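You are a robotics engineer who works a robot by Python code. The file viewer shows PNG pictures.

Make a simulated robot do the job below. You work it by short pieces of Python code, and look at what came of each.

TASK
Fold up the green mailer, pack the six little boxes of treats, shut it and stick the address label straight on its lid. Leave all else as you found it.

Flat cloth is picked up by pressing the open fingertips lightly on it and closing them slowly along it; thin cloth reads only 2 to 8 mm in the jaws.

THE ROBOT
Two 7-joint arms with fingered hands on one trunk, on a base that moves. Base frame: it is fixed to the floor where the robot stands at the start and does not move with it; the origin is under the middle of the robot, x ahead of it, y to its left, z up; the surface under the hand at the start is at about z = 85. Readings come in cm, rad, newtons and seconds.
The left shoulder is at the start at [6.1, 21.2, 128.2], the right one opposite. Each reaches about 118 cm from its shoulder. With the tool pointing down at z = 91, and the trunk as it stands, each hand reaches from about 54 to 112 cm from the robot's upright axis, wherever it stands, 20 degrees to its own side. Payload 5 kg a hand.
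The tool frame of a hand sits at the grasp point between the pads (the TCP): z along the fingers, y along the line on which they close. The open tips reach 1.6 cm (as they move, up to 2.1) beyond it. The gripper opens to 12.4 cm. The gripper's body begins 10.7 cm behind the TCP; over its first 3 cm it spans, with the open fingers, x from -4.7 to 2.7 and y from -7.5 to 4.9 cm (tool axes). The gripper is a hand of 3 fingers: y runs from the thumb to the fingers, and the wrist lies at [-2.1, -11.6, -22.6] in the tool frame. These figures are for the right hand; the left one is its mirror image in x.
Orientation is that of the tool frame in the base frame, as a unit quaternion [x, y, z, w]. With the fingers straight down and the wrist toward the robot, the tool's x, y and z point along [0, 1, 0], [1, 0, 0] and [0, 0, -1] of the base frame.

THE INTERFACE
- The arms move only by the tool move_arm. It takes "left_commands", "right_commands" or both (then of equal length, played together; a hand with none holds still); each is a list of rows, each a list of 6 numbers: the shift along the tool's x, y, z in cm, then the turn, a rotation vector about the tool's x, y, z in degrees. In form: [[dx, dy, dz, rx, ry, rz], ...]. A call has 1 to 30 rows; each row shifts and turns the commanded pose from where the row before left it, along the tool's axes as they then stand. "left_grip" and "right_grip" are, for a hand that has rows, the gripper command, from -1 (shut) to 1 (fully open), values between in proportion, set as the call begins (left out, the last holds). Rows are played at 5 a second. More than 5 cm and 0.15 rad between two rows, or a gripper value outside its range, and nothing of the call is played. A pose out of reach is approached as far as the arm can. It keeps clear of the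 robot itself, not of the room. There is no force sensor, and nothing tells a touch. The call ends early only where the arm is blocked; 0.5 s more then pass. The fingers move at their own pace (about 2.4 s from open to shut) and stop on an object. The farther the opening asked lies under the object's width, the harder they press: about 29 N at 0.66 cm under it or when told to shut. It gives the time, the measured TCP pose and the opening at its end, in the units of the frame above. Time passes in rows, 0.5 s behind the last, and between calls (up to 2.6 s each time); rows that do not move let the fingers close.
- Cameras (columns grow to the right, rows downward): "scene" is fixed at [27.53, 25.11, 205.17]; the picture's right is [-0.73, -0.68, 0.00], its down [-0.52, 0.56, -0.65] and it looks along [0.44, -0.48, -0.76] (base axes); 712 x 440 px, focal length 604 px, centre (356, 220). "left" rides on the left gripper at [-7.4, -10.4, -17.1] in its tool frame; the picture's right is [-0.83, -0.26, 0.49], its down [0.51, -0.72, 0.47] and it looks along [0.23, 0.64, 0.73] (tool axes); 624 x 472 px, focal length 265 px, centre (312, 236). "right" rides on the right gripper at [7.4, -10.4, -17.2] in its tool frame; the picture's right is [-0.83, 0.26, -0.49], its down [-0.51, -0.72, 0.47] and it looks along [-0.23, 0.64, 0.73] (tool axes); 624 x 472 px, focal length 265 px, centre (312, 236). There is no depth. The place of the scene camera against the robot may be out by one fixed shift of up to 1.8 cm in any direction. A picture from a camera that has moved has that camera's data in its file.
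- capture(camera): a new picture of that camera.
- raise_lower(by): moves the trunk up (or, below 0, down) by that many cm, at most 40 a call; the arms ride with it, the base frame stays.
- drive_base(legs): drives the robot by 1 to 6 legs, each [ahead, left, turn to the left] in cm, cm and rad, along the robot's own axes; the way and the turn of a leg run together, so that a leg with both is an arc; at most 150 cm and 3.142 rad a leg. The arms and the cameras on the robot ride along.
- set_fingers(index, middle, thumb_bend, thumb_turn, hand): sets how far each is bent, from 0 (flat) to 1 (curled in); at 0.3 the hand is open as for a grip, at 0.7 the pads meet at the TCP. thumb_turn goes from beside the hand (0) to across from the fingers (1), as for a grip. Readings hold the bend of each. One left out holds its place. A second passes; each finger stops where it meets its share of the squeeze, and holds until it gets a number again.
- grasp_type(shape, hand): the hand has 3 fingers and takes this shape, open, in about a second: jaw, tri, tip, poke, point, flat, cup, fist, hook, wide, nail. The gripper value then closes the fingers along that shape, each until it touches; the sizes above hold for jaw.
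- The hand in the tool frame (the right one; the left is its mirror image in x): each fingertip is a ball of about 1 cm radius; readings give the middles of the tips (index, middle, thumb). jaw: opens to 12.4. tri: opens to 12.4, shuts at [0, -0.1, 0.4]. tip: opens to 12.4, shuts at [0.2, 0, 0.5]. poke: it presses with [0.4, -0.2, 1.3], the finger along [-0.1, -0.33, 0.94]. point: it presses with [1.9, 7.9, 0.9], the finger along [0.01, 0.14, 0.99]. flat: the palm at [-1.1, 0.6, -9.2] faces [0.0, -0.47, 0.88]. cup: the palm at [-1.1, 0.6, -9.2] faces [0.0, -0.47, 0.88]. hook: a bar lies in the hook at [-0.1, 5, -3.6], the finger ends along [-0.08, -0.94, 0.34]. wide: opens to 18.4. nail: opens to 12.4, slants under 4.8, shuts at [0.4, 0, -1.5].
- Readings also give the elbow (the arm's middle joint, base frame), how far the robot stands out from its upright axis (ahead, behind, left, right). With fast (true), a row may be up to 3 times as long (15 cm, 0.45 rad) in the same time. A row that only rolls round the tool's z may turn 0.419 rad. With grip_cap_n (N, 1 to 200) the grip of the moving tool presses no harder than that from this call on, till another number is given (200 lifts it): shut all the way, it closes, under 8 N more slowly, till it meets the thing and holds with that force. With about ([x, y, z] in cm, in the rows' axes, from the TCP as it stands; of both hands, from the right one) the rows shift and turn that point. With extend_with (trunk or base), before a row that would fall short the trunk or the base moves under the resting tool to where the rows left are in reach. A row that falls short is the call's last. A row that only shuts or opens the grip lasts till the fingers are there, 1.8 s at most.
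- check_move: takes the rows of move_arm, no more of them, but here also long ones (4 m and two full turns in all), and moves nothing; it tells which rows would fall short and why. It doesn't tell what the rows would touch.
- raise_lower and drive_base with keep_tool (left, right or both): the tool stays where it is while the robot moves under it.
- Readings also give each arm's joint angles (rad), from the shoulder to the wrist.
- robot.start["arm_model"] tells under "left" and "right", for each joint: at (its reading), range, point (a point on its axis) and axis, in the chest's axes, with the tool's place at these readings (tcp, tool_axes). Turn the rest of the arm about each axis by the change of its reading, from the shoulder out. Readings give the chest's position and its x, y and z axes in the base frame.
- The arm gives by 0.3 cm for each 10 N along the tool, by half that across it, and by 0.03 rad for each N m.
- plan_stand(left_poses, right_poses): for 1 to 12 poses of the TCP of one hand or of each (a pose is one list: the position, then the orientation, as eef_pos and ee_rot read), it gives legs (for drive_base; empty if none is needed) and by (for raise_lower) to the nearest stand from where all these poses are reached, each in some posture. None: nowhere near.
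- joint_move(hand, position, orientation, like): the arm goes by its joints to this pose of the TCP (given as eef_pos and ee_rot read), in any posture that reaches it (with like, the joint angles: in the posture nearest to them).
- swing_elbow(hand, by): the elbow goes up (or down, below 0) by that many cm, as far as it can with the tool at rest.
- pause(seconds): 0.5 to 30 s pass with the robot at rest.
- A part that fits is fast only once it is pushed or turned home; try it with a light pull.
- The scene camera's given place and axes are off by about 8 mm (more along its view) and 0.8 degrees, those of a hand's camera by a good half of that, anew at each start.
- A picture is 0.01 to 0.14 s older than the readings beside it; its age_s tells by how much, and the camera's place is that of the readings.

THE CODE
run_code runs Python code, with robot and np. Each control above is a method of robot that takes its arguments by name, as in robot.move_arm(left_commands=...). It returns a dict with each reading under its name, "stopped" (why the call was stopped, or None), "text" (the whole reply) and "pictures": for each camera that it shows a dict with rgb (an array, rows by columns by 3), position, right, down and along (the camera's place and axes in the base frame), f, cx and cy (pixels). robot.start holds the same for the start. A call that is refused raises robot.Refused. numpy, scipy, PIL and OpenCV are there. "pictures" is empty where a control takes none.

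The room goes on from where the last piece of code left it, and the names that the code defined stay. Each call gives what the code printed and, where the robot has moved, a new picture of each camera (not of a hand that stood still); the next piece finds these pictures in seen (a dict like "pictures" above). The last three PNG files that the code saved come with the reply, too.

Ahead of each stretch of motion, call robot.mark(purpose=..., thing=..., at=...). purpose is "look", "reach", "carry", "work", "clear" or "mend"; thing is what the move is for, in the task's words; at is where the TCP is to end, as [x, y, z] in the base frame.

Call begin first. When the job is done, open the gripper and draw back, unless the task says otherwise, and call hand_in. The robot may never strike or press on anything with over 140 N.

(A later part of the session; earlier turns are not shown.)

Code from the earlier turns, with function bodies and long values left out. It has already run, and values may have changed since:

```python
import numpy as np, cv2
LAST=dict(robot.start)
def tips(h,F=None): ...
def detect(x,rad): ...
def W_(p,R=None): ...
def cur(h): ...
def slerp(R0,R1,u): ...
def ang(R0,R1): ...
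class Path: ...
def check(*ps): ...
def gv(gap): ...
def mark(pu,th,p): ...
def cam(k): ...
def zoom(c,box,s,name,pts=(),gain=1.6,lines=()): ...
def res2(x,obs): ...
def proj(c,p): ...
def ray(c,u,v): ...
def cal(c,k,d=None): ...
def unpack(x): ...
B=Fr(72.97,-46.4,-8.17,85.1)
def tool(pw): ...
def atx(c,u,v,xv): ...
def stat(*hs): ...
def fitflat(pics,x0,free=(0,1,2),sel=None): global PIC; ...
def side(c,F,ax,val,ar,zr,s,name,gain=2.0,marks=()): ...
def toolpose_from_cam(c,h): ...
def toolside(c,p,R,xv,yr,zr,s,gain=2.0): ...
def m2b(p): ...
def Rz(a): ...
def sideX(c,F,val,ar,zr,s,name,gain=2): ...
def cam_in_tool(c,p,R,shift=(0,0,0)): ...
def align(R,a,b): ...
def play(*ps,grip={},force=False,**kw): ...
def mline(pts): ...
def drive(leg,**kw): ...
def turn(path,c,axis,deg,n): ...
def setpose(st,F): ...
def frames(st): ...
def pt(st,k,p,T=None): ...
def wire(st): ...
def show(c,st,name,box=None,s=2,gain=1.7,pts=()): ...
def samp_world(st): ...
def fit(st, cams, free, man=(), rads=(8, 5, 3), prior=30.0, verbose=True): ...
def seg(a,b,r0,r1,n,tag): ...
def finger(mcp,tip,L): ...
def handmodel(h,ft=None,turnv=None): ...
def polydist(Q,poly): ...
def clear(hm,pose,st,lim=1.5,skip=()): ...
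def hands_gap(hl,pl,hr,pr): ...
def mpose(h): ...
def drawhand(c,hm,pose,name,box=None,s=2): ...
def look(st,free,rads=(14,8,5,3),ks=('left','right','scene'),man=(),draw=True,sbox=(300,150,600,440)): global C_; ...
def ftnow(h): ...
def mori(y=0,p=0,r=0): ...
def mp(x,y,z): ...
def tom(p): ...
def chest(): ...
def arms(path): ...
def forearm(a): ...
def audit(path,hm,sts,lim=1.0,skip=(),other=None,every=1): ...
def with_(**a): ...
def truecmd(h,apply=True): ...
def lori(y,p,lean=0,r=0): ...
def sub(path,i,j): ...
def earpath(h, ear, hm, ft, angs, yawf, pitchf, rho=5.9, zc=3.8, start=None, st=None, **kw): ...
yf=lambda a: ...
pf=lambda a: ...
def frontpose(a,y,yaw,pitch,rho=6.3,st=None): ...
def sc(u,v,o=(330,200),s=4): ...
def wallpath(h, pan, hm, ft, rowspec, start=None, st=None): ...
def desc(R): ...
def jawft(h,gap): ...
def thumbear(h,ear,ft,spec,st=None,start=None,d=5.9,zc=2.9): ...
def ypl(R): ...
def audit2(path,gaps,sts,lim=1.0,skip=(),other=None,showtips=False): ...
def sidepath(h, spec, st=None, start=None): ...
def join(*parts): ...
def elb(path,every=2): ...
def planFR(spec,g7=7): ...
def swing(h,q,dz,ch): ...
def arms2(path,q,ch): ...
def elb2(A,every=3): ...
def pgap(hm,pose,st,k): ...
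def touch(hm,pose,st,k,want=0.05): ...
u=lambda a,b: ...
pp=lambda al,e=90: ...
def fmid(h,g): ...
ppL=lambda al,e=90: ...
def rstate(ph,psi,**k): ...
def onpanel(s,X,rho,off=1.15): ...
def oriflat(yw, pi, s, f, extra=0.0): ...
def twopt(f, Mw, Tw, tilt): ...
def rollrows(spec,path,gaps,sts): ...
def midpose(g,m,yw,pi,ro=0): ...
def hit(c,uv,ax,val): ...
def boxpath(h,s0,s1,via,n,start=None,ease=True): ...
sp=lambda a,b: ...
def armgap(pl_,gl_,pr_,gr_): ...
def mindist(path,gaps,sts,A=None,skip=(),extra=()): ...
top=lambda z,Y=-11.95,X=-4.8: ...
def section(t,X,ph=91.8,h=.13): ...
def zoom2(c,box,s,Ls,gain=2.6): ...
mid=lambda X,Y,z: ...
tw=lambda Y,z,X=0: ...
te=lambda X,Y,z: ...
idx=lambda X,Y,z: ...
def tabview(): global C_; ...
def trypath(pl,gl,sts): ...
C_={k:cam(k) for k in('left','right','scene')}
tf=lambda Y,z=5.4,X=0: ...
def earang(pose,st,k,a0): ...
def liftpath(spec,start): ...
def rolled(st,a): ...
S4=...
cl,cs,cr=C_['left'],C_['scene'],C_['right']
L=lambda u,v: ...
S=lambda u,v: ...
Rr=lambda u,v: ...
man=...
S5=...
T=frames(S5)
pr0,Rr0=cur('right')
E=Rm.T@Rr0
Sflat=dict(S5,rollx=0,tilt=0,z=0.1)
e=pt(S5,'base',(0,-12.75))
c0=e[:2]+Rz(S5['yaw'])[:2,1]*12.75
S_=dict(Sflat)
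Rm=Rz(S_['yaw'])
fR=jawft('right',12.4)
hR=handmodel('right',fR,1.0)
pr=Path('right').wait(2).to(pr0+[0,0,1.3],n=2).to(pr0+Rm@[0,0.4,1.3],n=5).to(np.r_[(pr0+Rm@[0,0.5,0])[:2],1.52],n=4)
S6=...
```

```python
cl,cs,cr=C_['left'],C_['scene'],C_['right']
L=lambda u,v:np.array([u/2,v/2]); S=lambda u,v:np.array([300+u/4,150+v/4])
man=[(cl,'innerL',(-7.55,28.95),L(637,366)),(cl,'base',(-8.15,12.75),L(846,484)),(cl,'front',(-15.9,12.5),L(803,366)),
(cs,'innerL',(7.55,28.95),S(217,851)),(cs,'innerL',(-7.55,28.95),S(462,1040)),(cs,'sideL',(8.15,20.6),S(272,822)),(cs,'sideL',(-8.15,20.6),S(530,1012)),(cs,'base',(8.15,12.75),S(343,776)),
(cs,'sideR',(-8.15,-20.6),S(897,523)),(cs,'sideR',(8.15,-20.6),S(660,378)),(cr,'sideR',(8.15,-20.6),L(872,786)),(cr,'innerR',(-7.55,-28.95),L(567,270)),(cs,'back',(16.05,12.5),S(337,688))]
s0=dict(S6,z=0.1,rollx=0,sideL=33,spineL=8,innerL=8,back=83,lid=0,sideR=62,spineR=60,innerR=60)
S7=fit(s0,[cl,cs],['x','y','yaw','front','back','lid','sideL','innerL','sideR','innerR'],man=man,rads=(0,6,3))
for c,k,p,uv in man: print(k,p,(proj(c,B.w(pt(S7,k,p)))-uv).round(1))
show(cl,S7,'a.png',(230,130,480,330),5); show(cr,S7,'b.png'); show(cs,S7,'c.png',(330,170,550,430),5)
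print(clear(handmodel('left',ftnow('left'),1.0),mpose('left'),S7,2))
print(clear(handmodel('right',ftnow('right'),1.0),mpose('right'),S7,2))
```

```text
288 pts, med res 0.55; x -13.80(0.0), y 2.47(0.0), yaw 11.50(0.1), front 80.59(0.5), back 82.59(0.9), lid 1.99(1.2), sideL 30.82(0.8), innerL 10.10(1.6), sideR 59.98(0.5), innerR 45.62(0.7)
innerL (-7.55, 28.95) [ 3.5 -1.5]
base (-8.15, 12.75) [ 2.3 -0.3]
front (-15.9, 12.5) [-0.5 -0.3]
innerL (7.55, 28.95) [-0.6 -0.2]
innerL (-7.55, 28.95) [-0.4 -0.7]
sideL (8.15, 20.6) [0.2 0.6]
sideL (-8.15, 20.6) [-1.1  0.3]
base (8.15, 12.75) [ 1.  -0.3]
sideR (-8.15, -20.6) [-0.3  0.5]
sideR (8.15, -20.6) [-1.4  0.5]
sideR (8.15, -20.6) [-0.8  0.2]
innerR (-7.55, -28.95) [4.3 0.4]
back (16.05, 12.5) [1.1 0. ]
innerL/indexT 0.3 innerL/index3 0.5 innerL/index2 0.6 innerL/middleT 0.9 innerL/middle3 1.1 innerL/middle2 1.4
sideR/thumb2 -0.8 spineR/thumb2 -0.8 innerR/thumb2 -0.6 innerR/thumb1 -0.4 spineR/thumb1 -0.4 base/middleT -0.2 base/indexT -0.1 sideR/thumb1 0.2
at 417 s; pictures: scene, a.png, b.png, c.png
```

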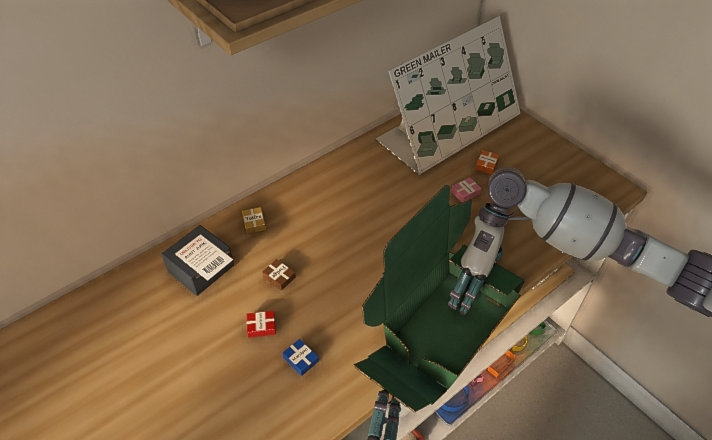

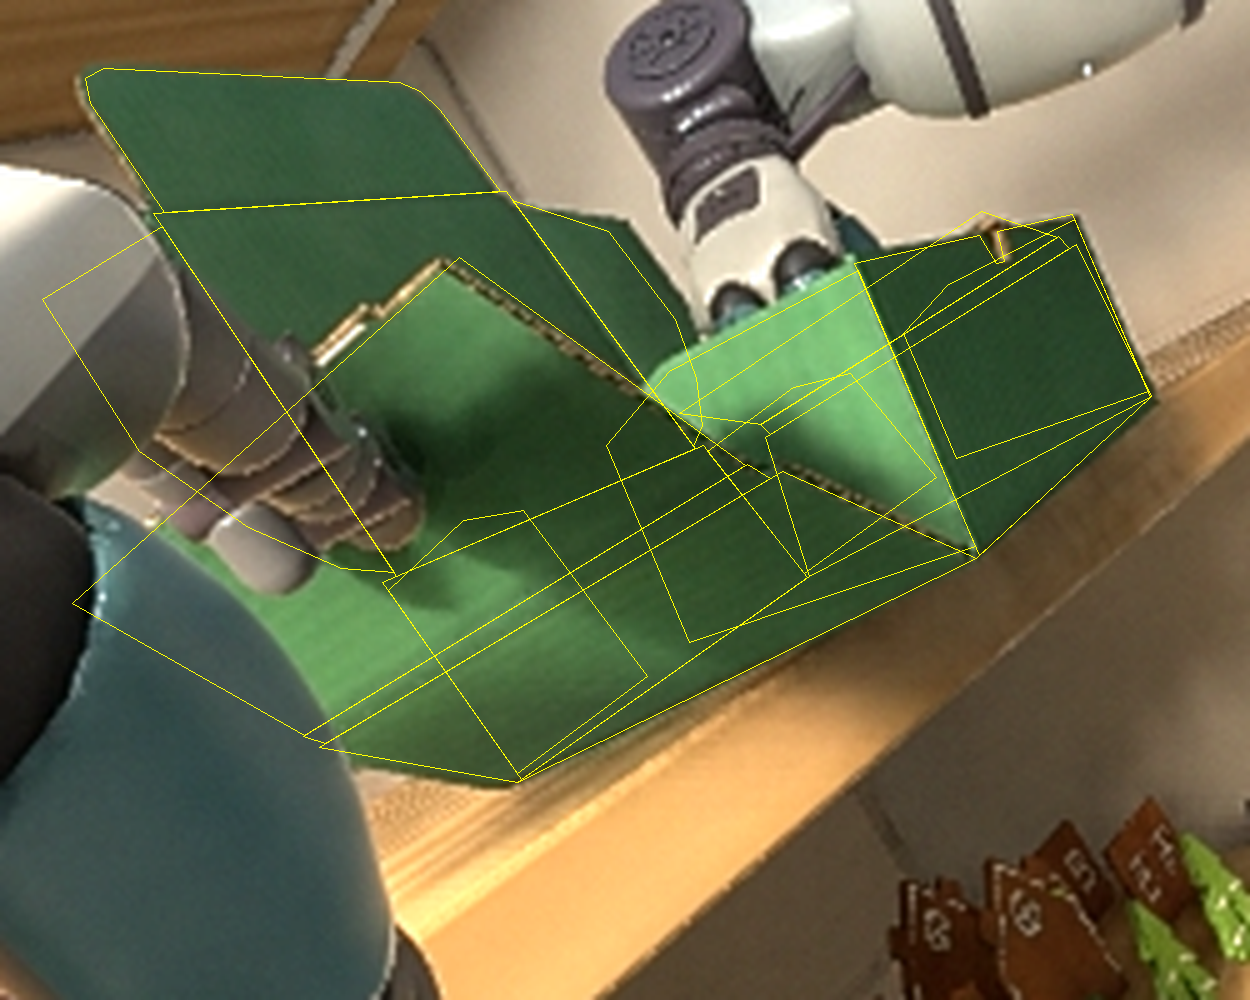

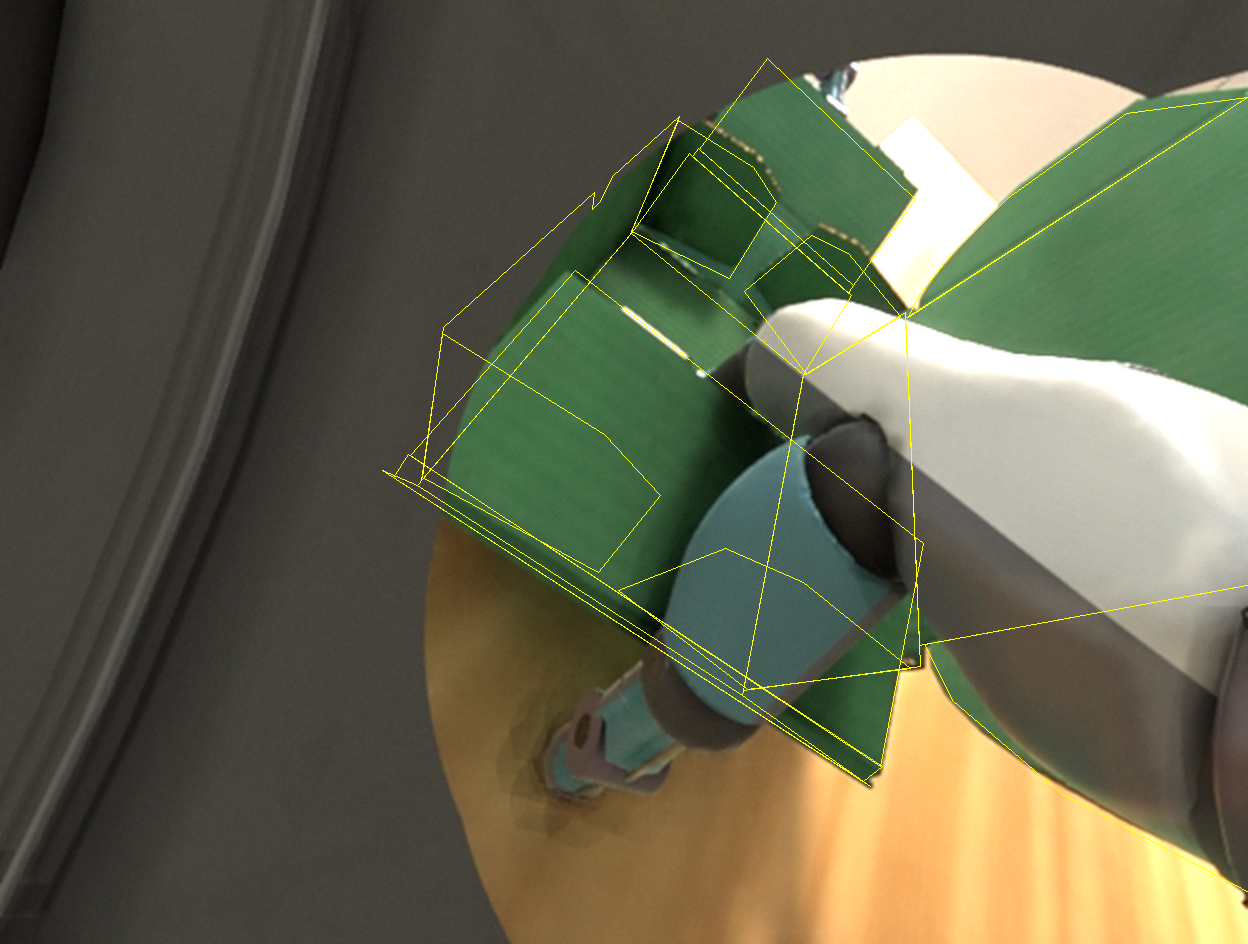

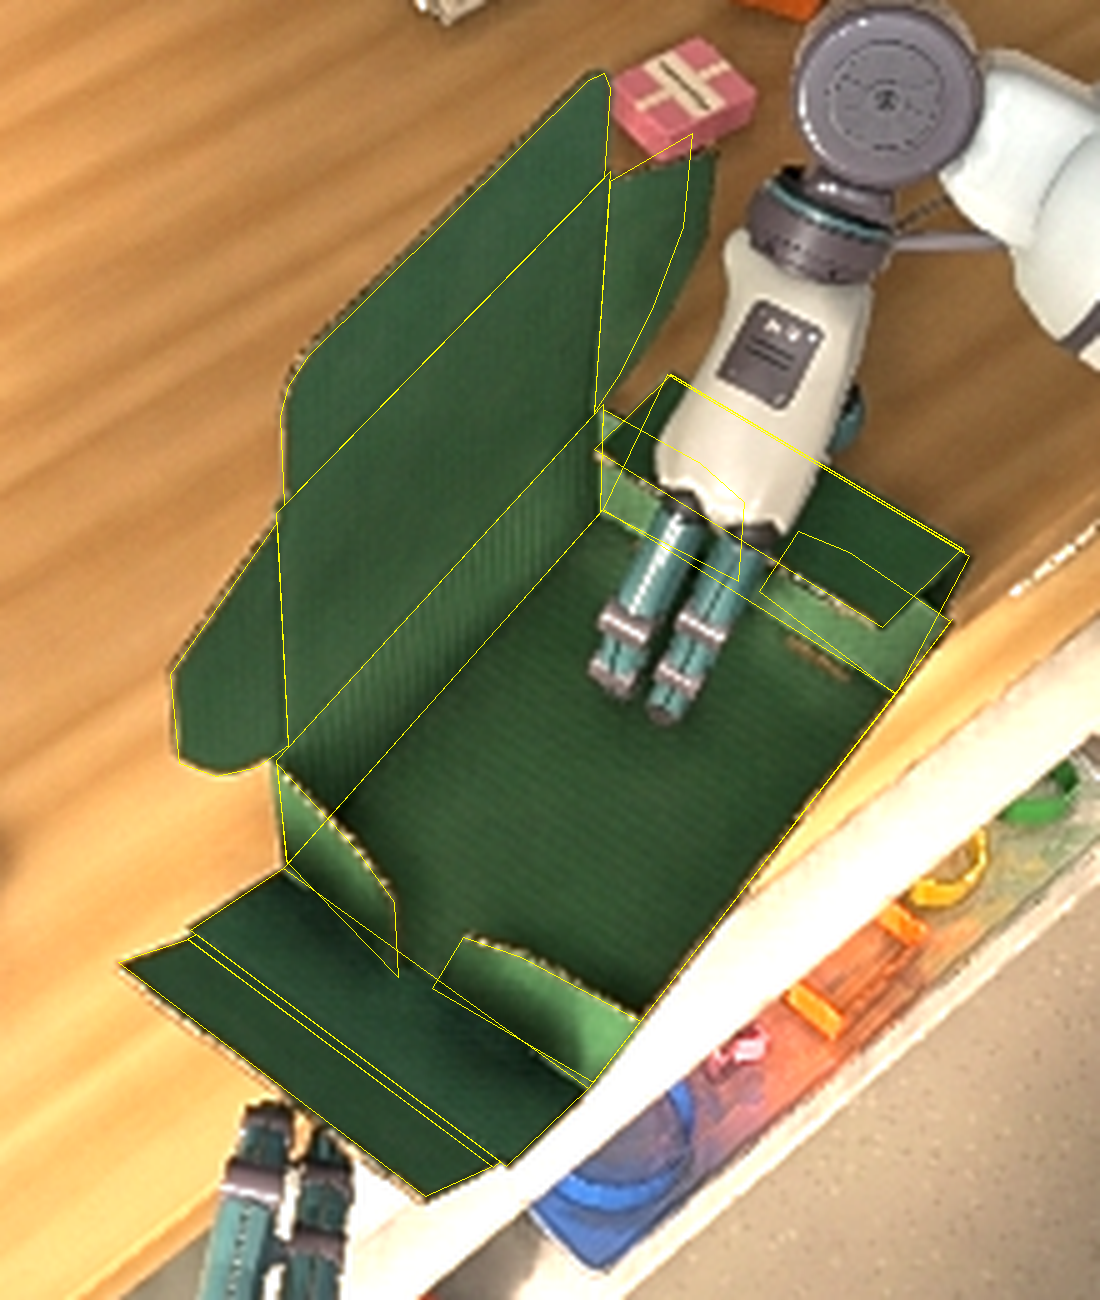

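```python
S_=dict(S7); Rm=Rz(S_['yaw'])
E=Rm.T@cur('left')[1]; print('yaw now',np.degrees(np.arctan2(E[1,0],E[0,0]))-90, tom(tips('left')).round(1))
T=frames(S_); print('index in panel',((tips('left')[0]-T['innerL'][1])@T['innerL'][0]).round(1))
U=np.linspace(0,1,12)[1:]
specB=[(31+54*u,18+14*u,27.2-1.3*u,1.2,-3.1+2.6*u,64+22*u,56-11*u,max(4.6,12.4-8.6*u)) for u in U]
pB,gB,sB=liftpath(specB,cur('left'))
def lstate(ph,psi,**k):
    th=psi+90-ph; return dict(S_,sideL=ph,spineL=th/2,innerL=th/2,earFL=88,earBL=88,**k)
def rollpose(h,ph,psi,yaw,pitch,X,gap,thumb_off=0.0,f=None,st=None):
    # fingers on the inner panel, thumb at thumb_off from the outer wall's plane
    sy=1 if h=='left' else -1; k='L' if h=='left' else 'R'; th=psi+90-ph
    s=dict(st or S_); s.update({'side'+k:ph,'spine'+k:th/2,'inner'+k:th/2,'earF'+k:88,'earB'+k:88}); T=frames(s)
    f=jawft(h,gap) if f is None else f; R=mori(-sy*yaw,pitch); n1=-T['inner'+k][0][:,2]; n2=-T['side'+k][0][:,2]; ex=Rz(s['yaw'])[:,0]
    F=f@R.T; i=int(np.argmin(F[:2]@n1)); o1=pt(s,'inner'+k,(0,sy*25)); o2=pt(s,'side'+k,(0,sy*18)); o=np.array([s['x'],s['y'],0])
    p=np.linalg.solve(np.array([n1,n2,ex]),[n1@(o1-F[i])+1.12,n2@(o2-F[2])+1.17+thumb_off,X+ex@(o-F[:2].mean(0))])
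    rho=abs(((p+F[i]-T['inner'+k][1])@T['inner'+k][0])[1])-21.35
    return (p,R),s,rho
pC=Path('left',pB.P[-1]); gC=[4.6]; sC=[sB[-1]]
for ph,psi,yw,pi,X,off in [(86,40,87,39,-0.3,1.7),(86.5,53,88,33,-0.1,0.95),(87,66,89,26,0.1,0.4),(87.5,79,90,19,0.3,0.1),(87.5,90,90,14,0.4,0)]:
    P,s,rho=rollpose('left',ph,psi,yw,pi,X,4.6,off); pC.P.append(P); gC.append(4.6); sC.append(s); print(psi,round(rho,1))
full=join((pB,gB,sB),(pC,gC,sC))
audit2(*full,1.0,showtips=True)
print([round(abs(a[2][5]),2) for a in arms(full[0])])
```

```text
yaw now -64.3265146545161 [[-3.2 25.   8. ]
 [-0.9 25.9  8. ]
 [-5.8 32.6 -3.8]]
index in panel [-3.2 27.1 -1.5]
40 4.6
53 4.8
66 4.9
79 4.9
90 4.8
0  el [-81.  56.  10.] m0.62     innerL/indexT 0.5 innerL/index2 0.6 innerL/index3 0.6 [[-3.4, 25.1, 8.0], [-1.1, 26.1, 8.0], [-5.9, 32.4, -3.2]]
1  el [-81.  57.  11.] m0.62     innerL/indexT 0.0 innerL/index3 0.2 innerL/index2 0.3 innerL/middleT 0.8 innerL/middle3 0.9 [[-4.0, 23.7, 9.1], [-1.7, 24.6, 9.1], [-6.4, 31.2, -1.9]]
2  el [-79.  58.  12.] m0.60     innerL/indexT 0.0 innerL/index3 0.2 innerL/index2 0.3 innerL/middleT 0.7 innerL/middle3 0.9 [[-3.8, 22.7, 10.0], [-1.5, 23.5, 10.0], [-5.9, 30.1, -0.2]]
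3  el [-77.  60.  12.] m0.59     innerL/indexT 0.0 innerL/index3 0.2 innerL/index2 0.4 innerL/middleT 0.7 innerL/middle3 0.9 [[-3.6, 21.7, 10.9], [-1.2, 22.5, 10.9], [-5.3, 28.9, 1.4]]
4  el [-75.  60.  13.] m0.58     innerL/indexT 0.0 innerL/index3 0.2 innerL/index2 0.5 innerL/middleT 0.7 innerL/middle3 0.9 [[-3.3, 20.6, 11.6], [-1.0, 21.3, 11.6], [-4.7, 27.5, 2.8]]
5  el [-73.  61.  13.] m0.58     innerL/indexT 0.0 innerL/index3 0.3 innerL/index2 0.5 innerL/middleT 0.6 innerL/middle3 0.9 [[-3.1, 19.5, 12.2], [-0.7, 20.1, 12.2], [-4.1, 26.1, 4.2]]
6  el [-71.  62.  14.] m0.58     innerL/indexT 0.0 innerL/index3 0.3 innerL/middleT 0.5 innerL/index2 0.6 innerL/middle3 0.8 [[-2.9, 18.3, 12.7], [-0.5, 18.8, 12.7], [-3.6, 24.6, 5.4]]
7  el [-69.  62.  14.] m0.58     innerL/indexT 0.0 innerL/index3 0.4 innerL/middleT 0.5 innerL/index2 0.7 innerL/middle3 0.8 [[-2.7, 17.1, 13.0], [-0.2, 17.5, 13.0], [-3.1, 23.0, 6.4]]
8  el [-67.  62.  15.] m0.59     innerL/indexT 0.0 innerL/index3 0.4 innerL/middleT 0.4 innerL/index2 0.8 innerL/middle3 0.8 [[-2.4, 15.8, 13.3], [0.0, 16.2, 13.3], [-2.6, 21.4, 7.3]]
9  el [-65.  62.  15.] m0.61     innerL/indexT 0.0 innerL/middleT 0.3 innerL/index3 0.5 innerL/middle3 0.7 innerL/index2 0.9 [[-2.2, 14.6, 13.4], [0.2, 14.9, 13.4], [-2.1, 19.8, 8.1]]
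10  el [-63.  61.  15.] m0.62     innerL/indexT 0.0 innerL/middleT 0.2 innerL/index3 0.5 innerL/middle3 0.7 [[-2.0, 13.4, 13.4], [0.5, 13.6, 13.4], [-1.6, 18.1, 8.7]]
11  el [-62.  61.  15.] m0.65     innerL/indexT 0.0 innerL/middleT 0.1 innerL/index3 0.6 innerL/middle3 0.7 [[-1.7, 12.2, 13.2], [0.7, 12.3, 13.2], [-1.2, 17.0, 8.6]]
12  el [-59.  62.  17.] m0.63     innerL/indexT 0.0 innerL/middleT 0.1 innerL/index3 0.7 innerL/middle3 0.8 [[-1.5, 11.0, 12.9], [0.9, 11.1, 12.9], [-1.0, 16.2, 8.8]]
13  el [-56.  62.  19.] m0.62     innerL/indexT 0.0 innerL/middleT 0.1 innerL/index3 0.8 innerL/middle3 0.8 [[-1.3, 9.8, 12.4], [1.1, 9.8, 12.4], [-0.7, 15.4, 8.9]]
14  el [-53.  62.  20.] m0.62     innerL/middleT 0.0 innerL/indexT 0.1 sideL/thumbT 0.7 spineL/thumbT 0.7 innerL/index3 0.9 innerL/middle3 0.9 innerL/thumbT 0.9 [[-1.1, 8.8, 11.6], [1.3, 8.8, 11.6], [-0.4, 14.8, 8.8]]
15  el [-50.  61.  21.] m0.63     innerL/middleT 0.0 innerL/indexT 0.1 sideL/thumbT 0.3 spineL/thumbT 0.3 innerL/thumbT 0.6 innerL/index3 1.0 innerL/middle3 1.0 [[-0.9, 8.1, 10.6], [1.5, 8.1, 10.6], [-0.1, 14.4, 8.5]]
16  el [-49.  60.  22.] m0.63     innerL/middleT 0.0 innerL/indexT 0.1 sideL/thumbT 0.1 spineL/thumbT 0.1 innerL/thumbT 0.6 [[-0.8, 7.8, 9.6], [1.6, 7.8, 9.6], [0.0, 14.3, 8.1]]
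[np.float64(0.78), np.float64(0.76), np.float64(0.75), np.float64(0.74), np.float64(0.73), np.float64(0.73), np.float64(0.74), np.float64(0.74), np.float64(0.76), np.float64(0.77), np.float64(0.79), np.float64(0.82), np.float64(0.81), np.float64(0.83), np.float64(0.88), np.float64(0.95), np.float64(1.0)]
at 417 s; pictures: none, as the robot has not moved
```

```python
mark('work','left side wall of the green mailer',full[0].P[-1][0])
play(sub(full[0],0,8),grip={'left':gv(4.6)}); g=LAST['left_finger_gap']; print('gap',g)
if g<6.3:
    play(sub(full[0],8,16)); k=16
else: k=8
stat()
S8=look(dict(full[2][k]),['x','y','yaw','front','back','lid','sideL','innerL'],ks=('left','scene'))
```

```text
gap 4.55
left tcp [-15.94  13.41   9.28] dev [ 0.04  0.05 -0.  ] rot dev [-0.24 -0.09  0.02] gap 4.7 [0.54, 0.56, 0.55, 1.0]
   tips [[-16.03, 9.88, 9.7], [-13.87, 10.64, 9.68], [-16.62, 16.56, 8.01]] elbow [-49.  60.  22.] q [ 0.88  0.74 -0.81  1.88  1.47 -1.02 -0.65]
right tcp [-10.56  -8.65   1.67] dev [ 0.08 -0.12  0.15] rot dev [ 0.02 -0.11  0.16] gap 10.98 [0.3, 0.3, 0.38, 0.97]
   tips [[-13.46, -2.11, 1.3], [-11.07, -1.37, 1.27], [-8.71, -15.19, 1.53]] elbow [-46. -36.  18.] q [ 0.88  0.55 -0.59  1.48  1.4  -1.64 -1.33]
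221 pts, med res 0.46; x -13.95(0.0), y 3.51(0.0), yaw 11.76(0.1), front 81.63(0.3), back 89.06(0.6), lid -8.82(0.8), sideL 85.89(0.7), innerL 116.69(0.8)
at 425 s; pictures: scene, left, a.png, b.png, c.png
```

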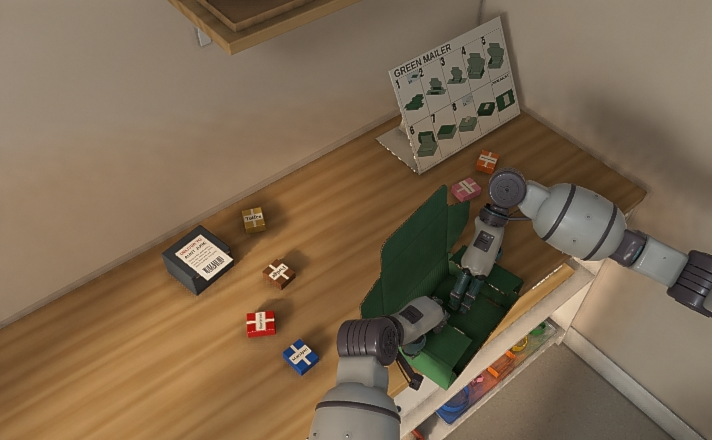

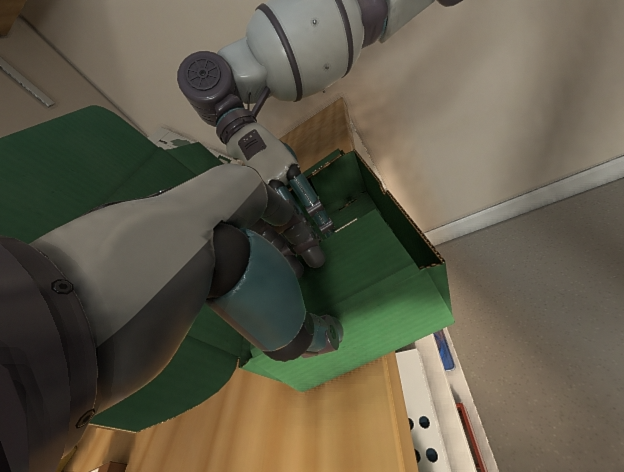

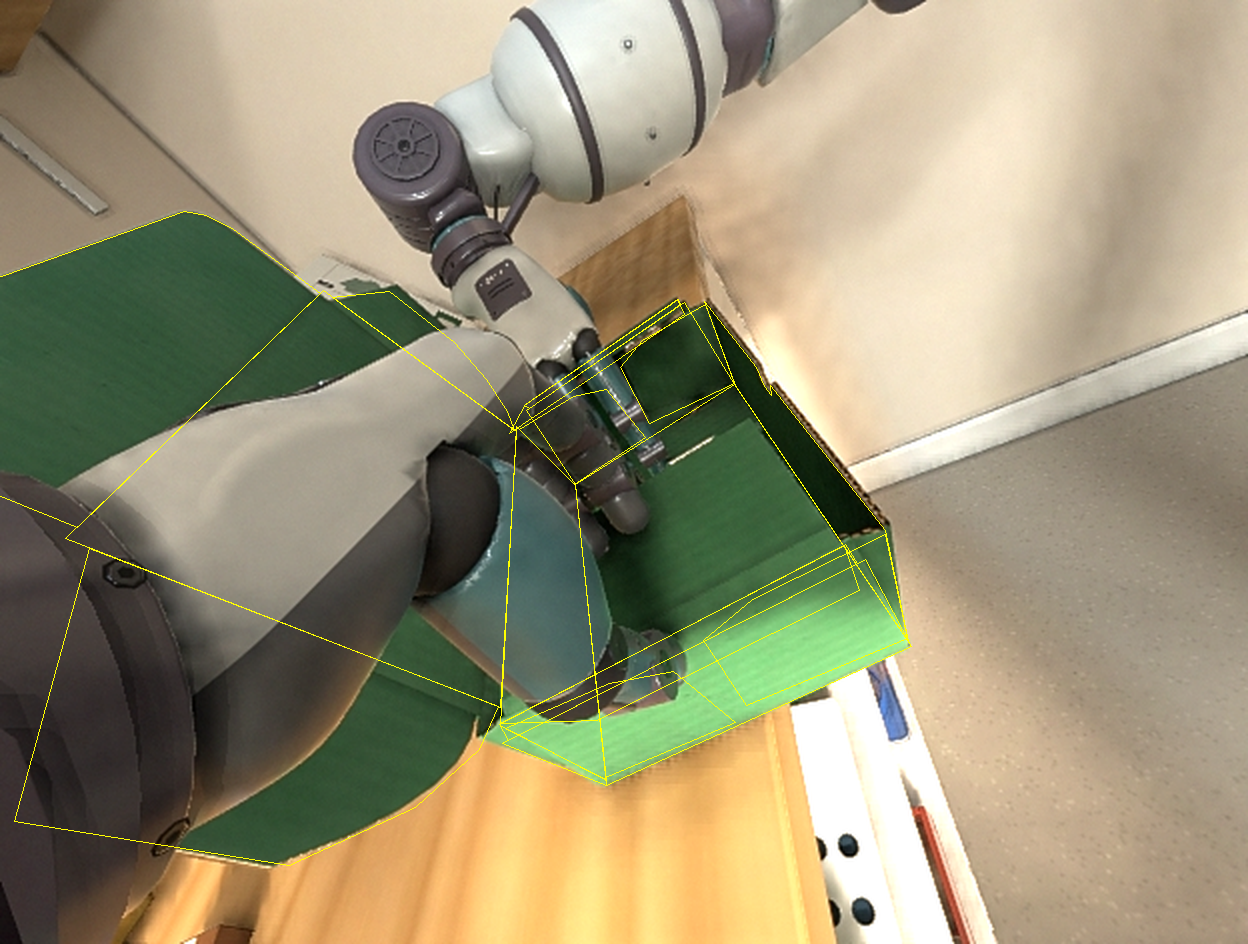

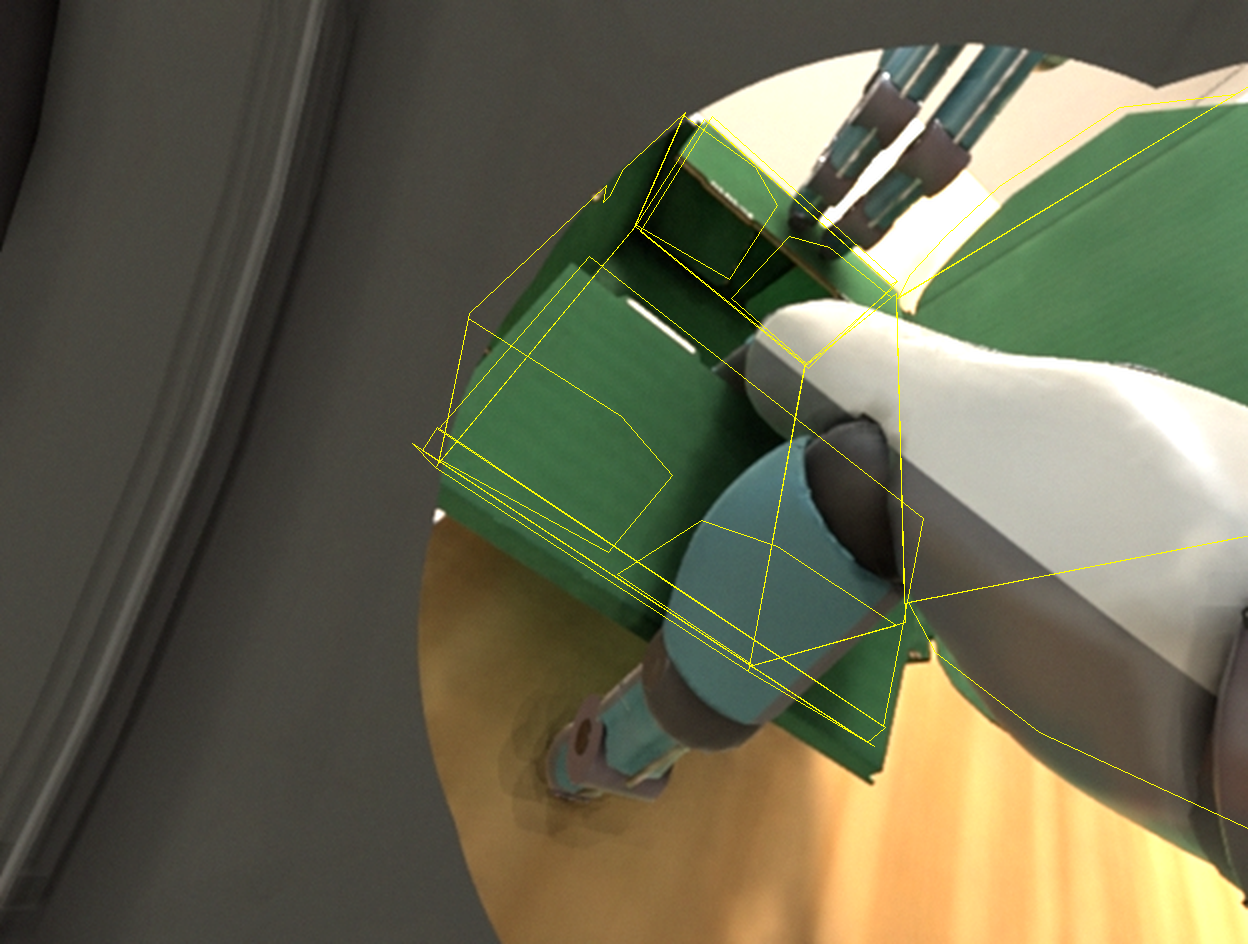

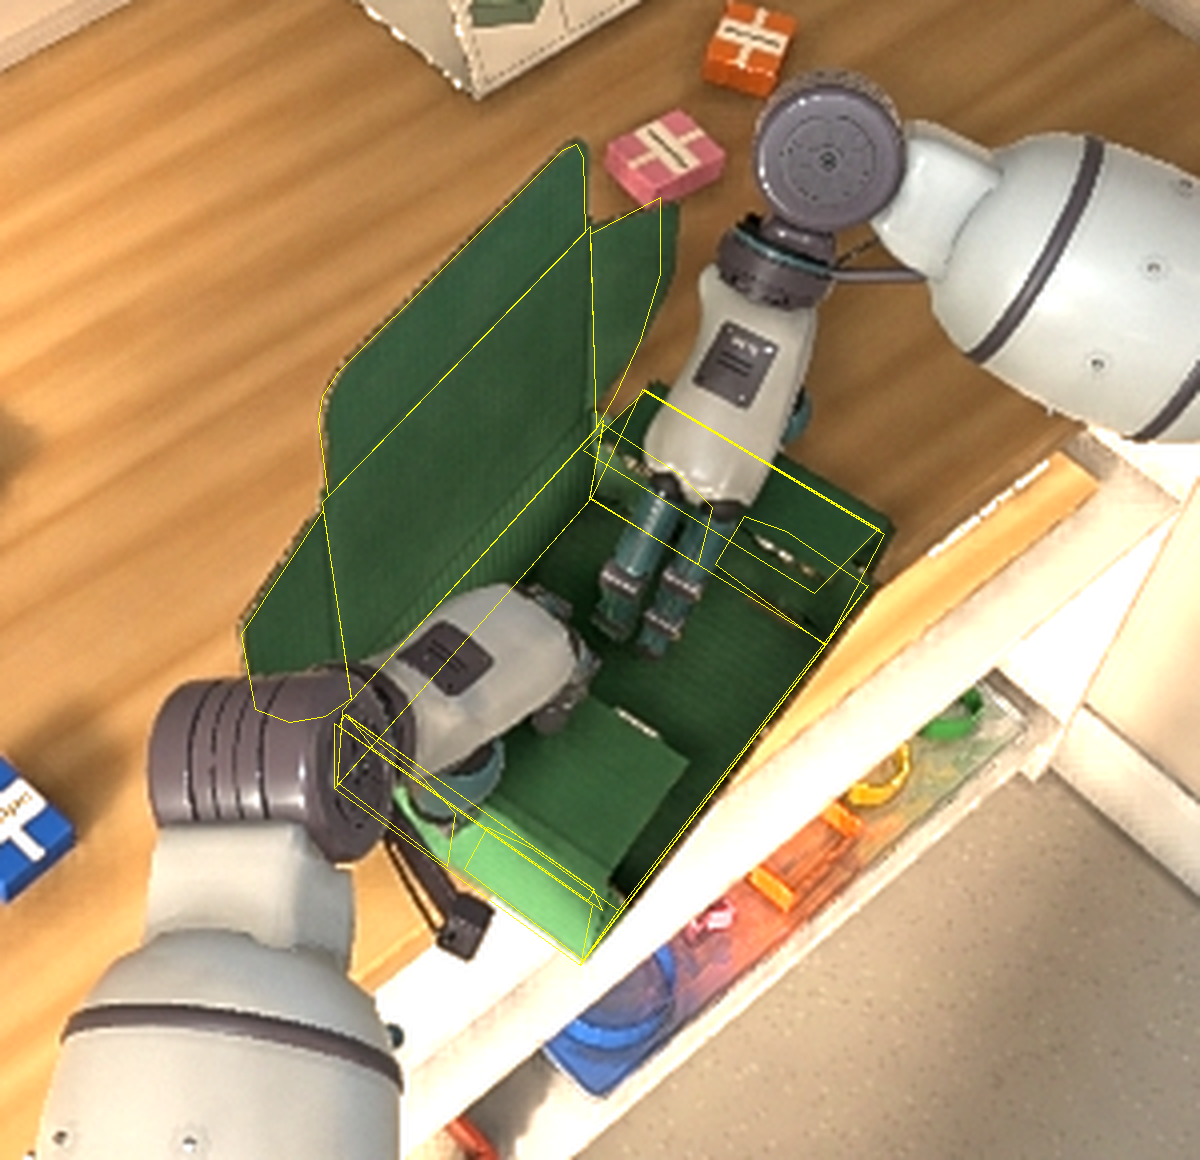

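```python
cl,cs,cr=C_['left'],C_['scene'],C_['right']
zoom(cl,(225,195,470,400),5,'a.png',(),1.9,())
zoom(cs,(380,310,480,400),11,'b.png',(),1.9,())
zoom(cr,(300,40,470,190),7,'c.png',(),2.2,())
```

```text
at 425 s; pictures: a.png, b.png, c.png
```

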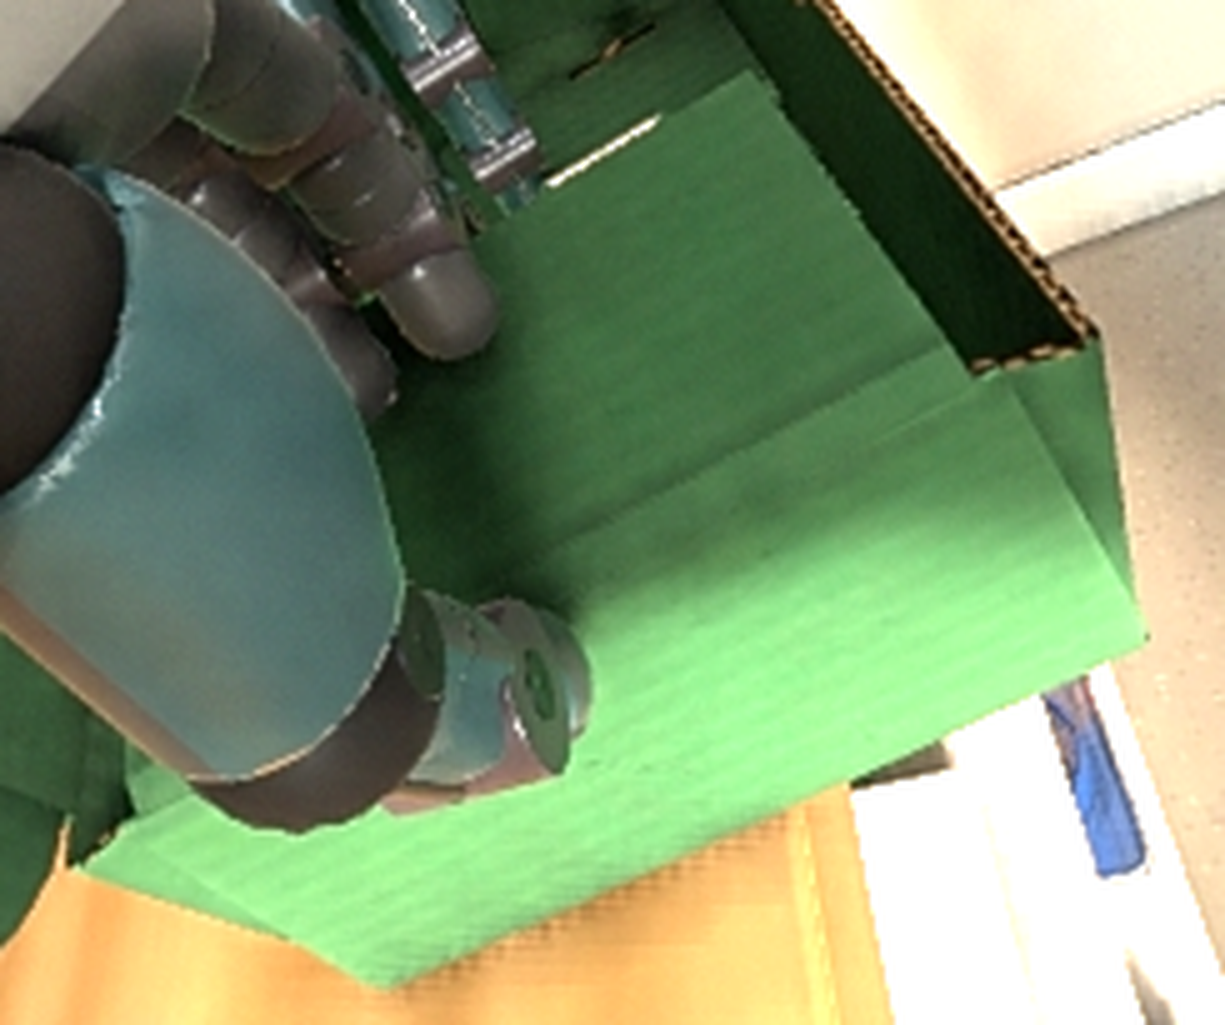

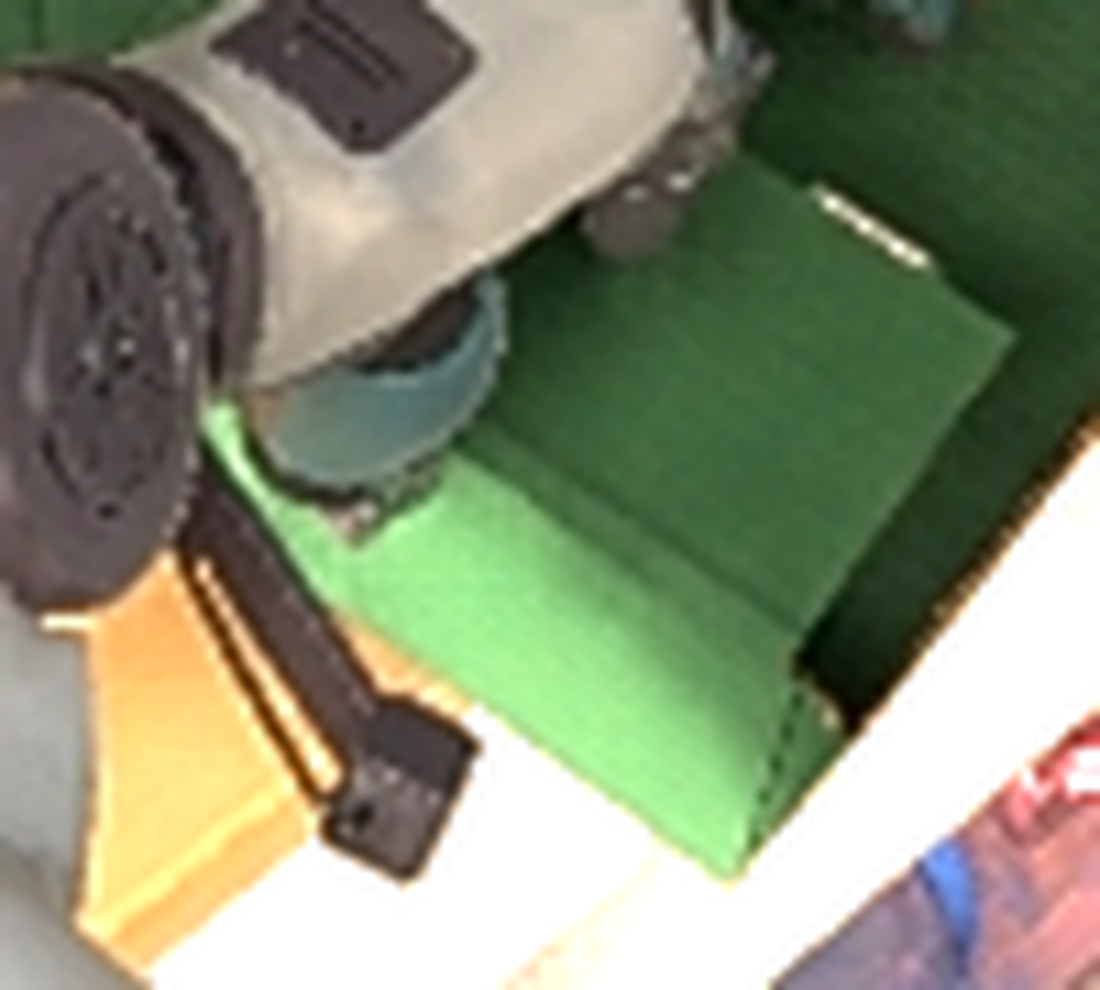

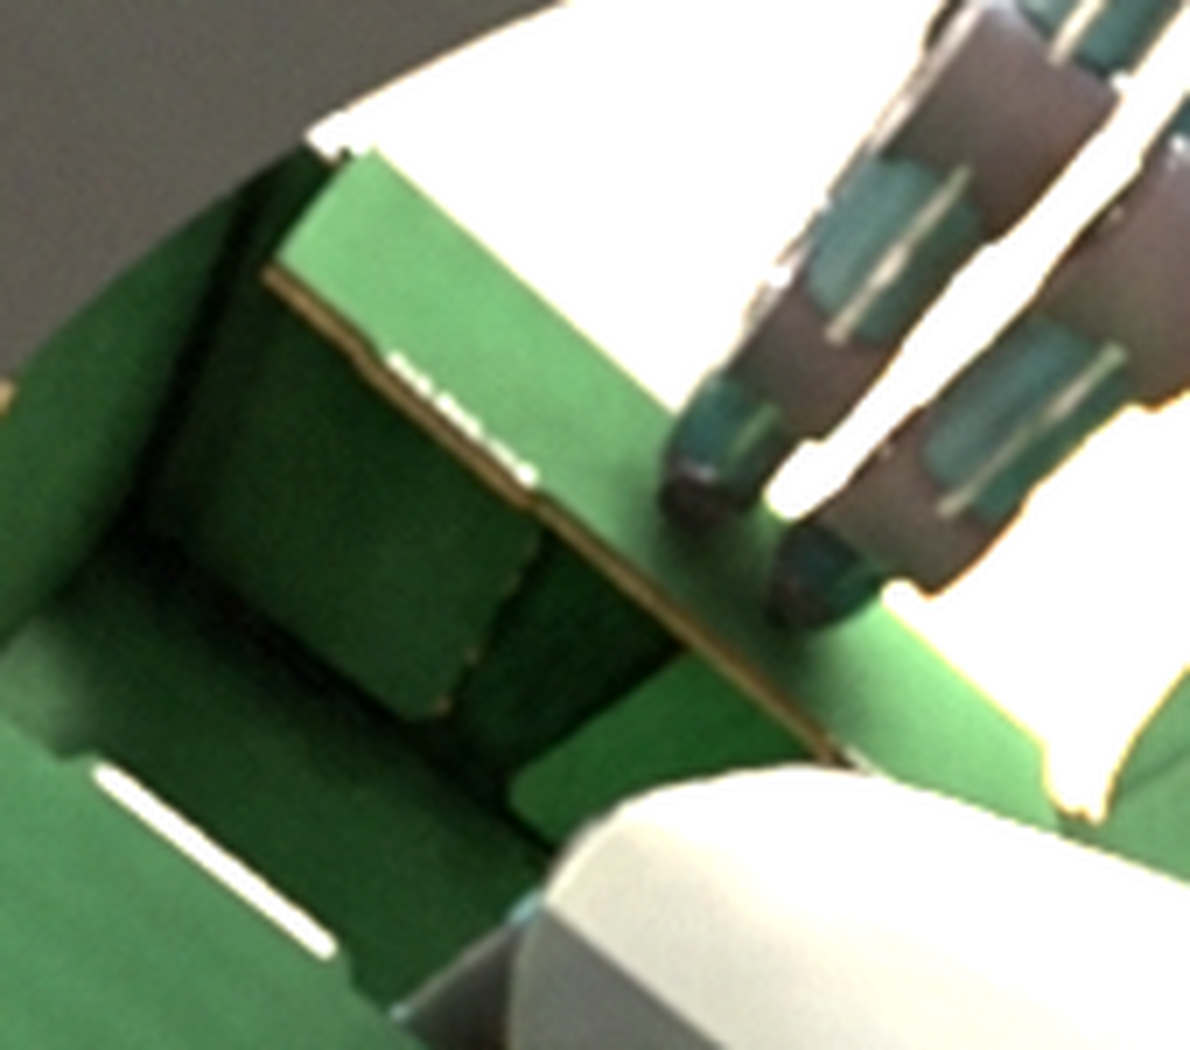

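```python
L=lambda u,v:np.array([225+u/5,195+v/5]); S=lambda u,v:np.array([380+u/11,310+v/11]); o=-.12
man=[(cl,'front',(-15.9,12.6,o),L(1100,338)),(cl,'sideL',(-8.15,12.75,o),L(1147,640)),(cl,'sideL',(-8.15,20.6,o),L(1003,376)),(cl,'innerL',(-7.8,21.35,o),L(950,345)),(cl,'innerL',(-7.55,28.95,o),L(748,70)),(cl,'sideL',(8.15,12.75,o),L(385,990)),(cl,'sideL',(8.15,20.6,o),L(135,826)),(cl,'back',(16.05,12.6,o),L(72,866)),
(cs,'innerL',(-7.55,28.95,o),S(1018,335)),(cs,'sideL',(-8.15,12.75,o),S(735,882))]
s0=dict(S8,y=3.0,sideL=89,spineL=45,innerL=45,back=82,lid=0)
S9=fit(s0,[cl],['x','y','yaw','front','back','sideL','spineL','innerL'],man=man,rads=(0,))
for c,k,p,uv in man: print(k,p,(proj(c,B.w(pt(S9,k,p)))-uv).round(1))
print(clear(handmodel('left',ftnow('left'),1.0),mpose('left'),S9,1))
S_=dict(S9); print(tom(tips('left')).round(2))
show(cl,S9,'a.png',(225,195,470,400),5)
```

```text
0 pts, med res 0.61; x -13.82(0.0), y 3.34(0.0), yaw 11.87(0.2), front 80.13(0.3), back 80.88(0.5), sideL 92.53(0.5), spineL 7.29(8.1), innerL 77.10(7.6)
front (-15.9, 12.6, -0.12) [0.1 0.3]
sideL (-8.15, 12.75, -0.12) [-0.  -0.3]
sideL (-8.15, 20.6, -0.12) [-0.8 -0.1]
innerL (-7.8, 21.35, -0.12) [ 0.  -0.5]
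innerL (-7.55, 28.95, -0.12) [ 0.3 -0.4]
sideL (8.15, 12.75, -0.12) [ 0.6 -0.6]
sideL (8.15, 20.6, -0.12) [-1.   0.7]
back (16.05, 12.6, -0.12) [0.  0.1]
innerL (-7.55, 28.95, -0.12) [-2.6  0.5]
sideL (-8.15, 12.75, -0.12) [-1.8  0.6]
innerL/indexT -0.5 innerL/middleT -0.5 sideL/thumbT -0.1 spineL/thumbT -0.1 innerL/thumbT 0.2 innerL/index3 0.4 innerL/middle3 0.4 earBL/thumbT 0.7
[[-0.82  6.86  9.7 ]
 [ 1.45  7.16  9.68]
 [-0.02 13.52  8.01]]
at 427 s; pictures: scene, a.png
```

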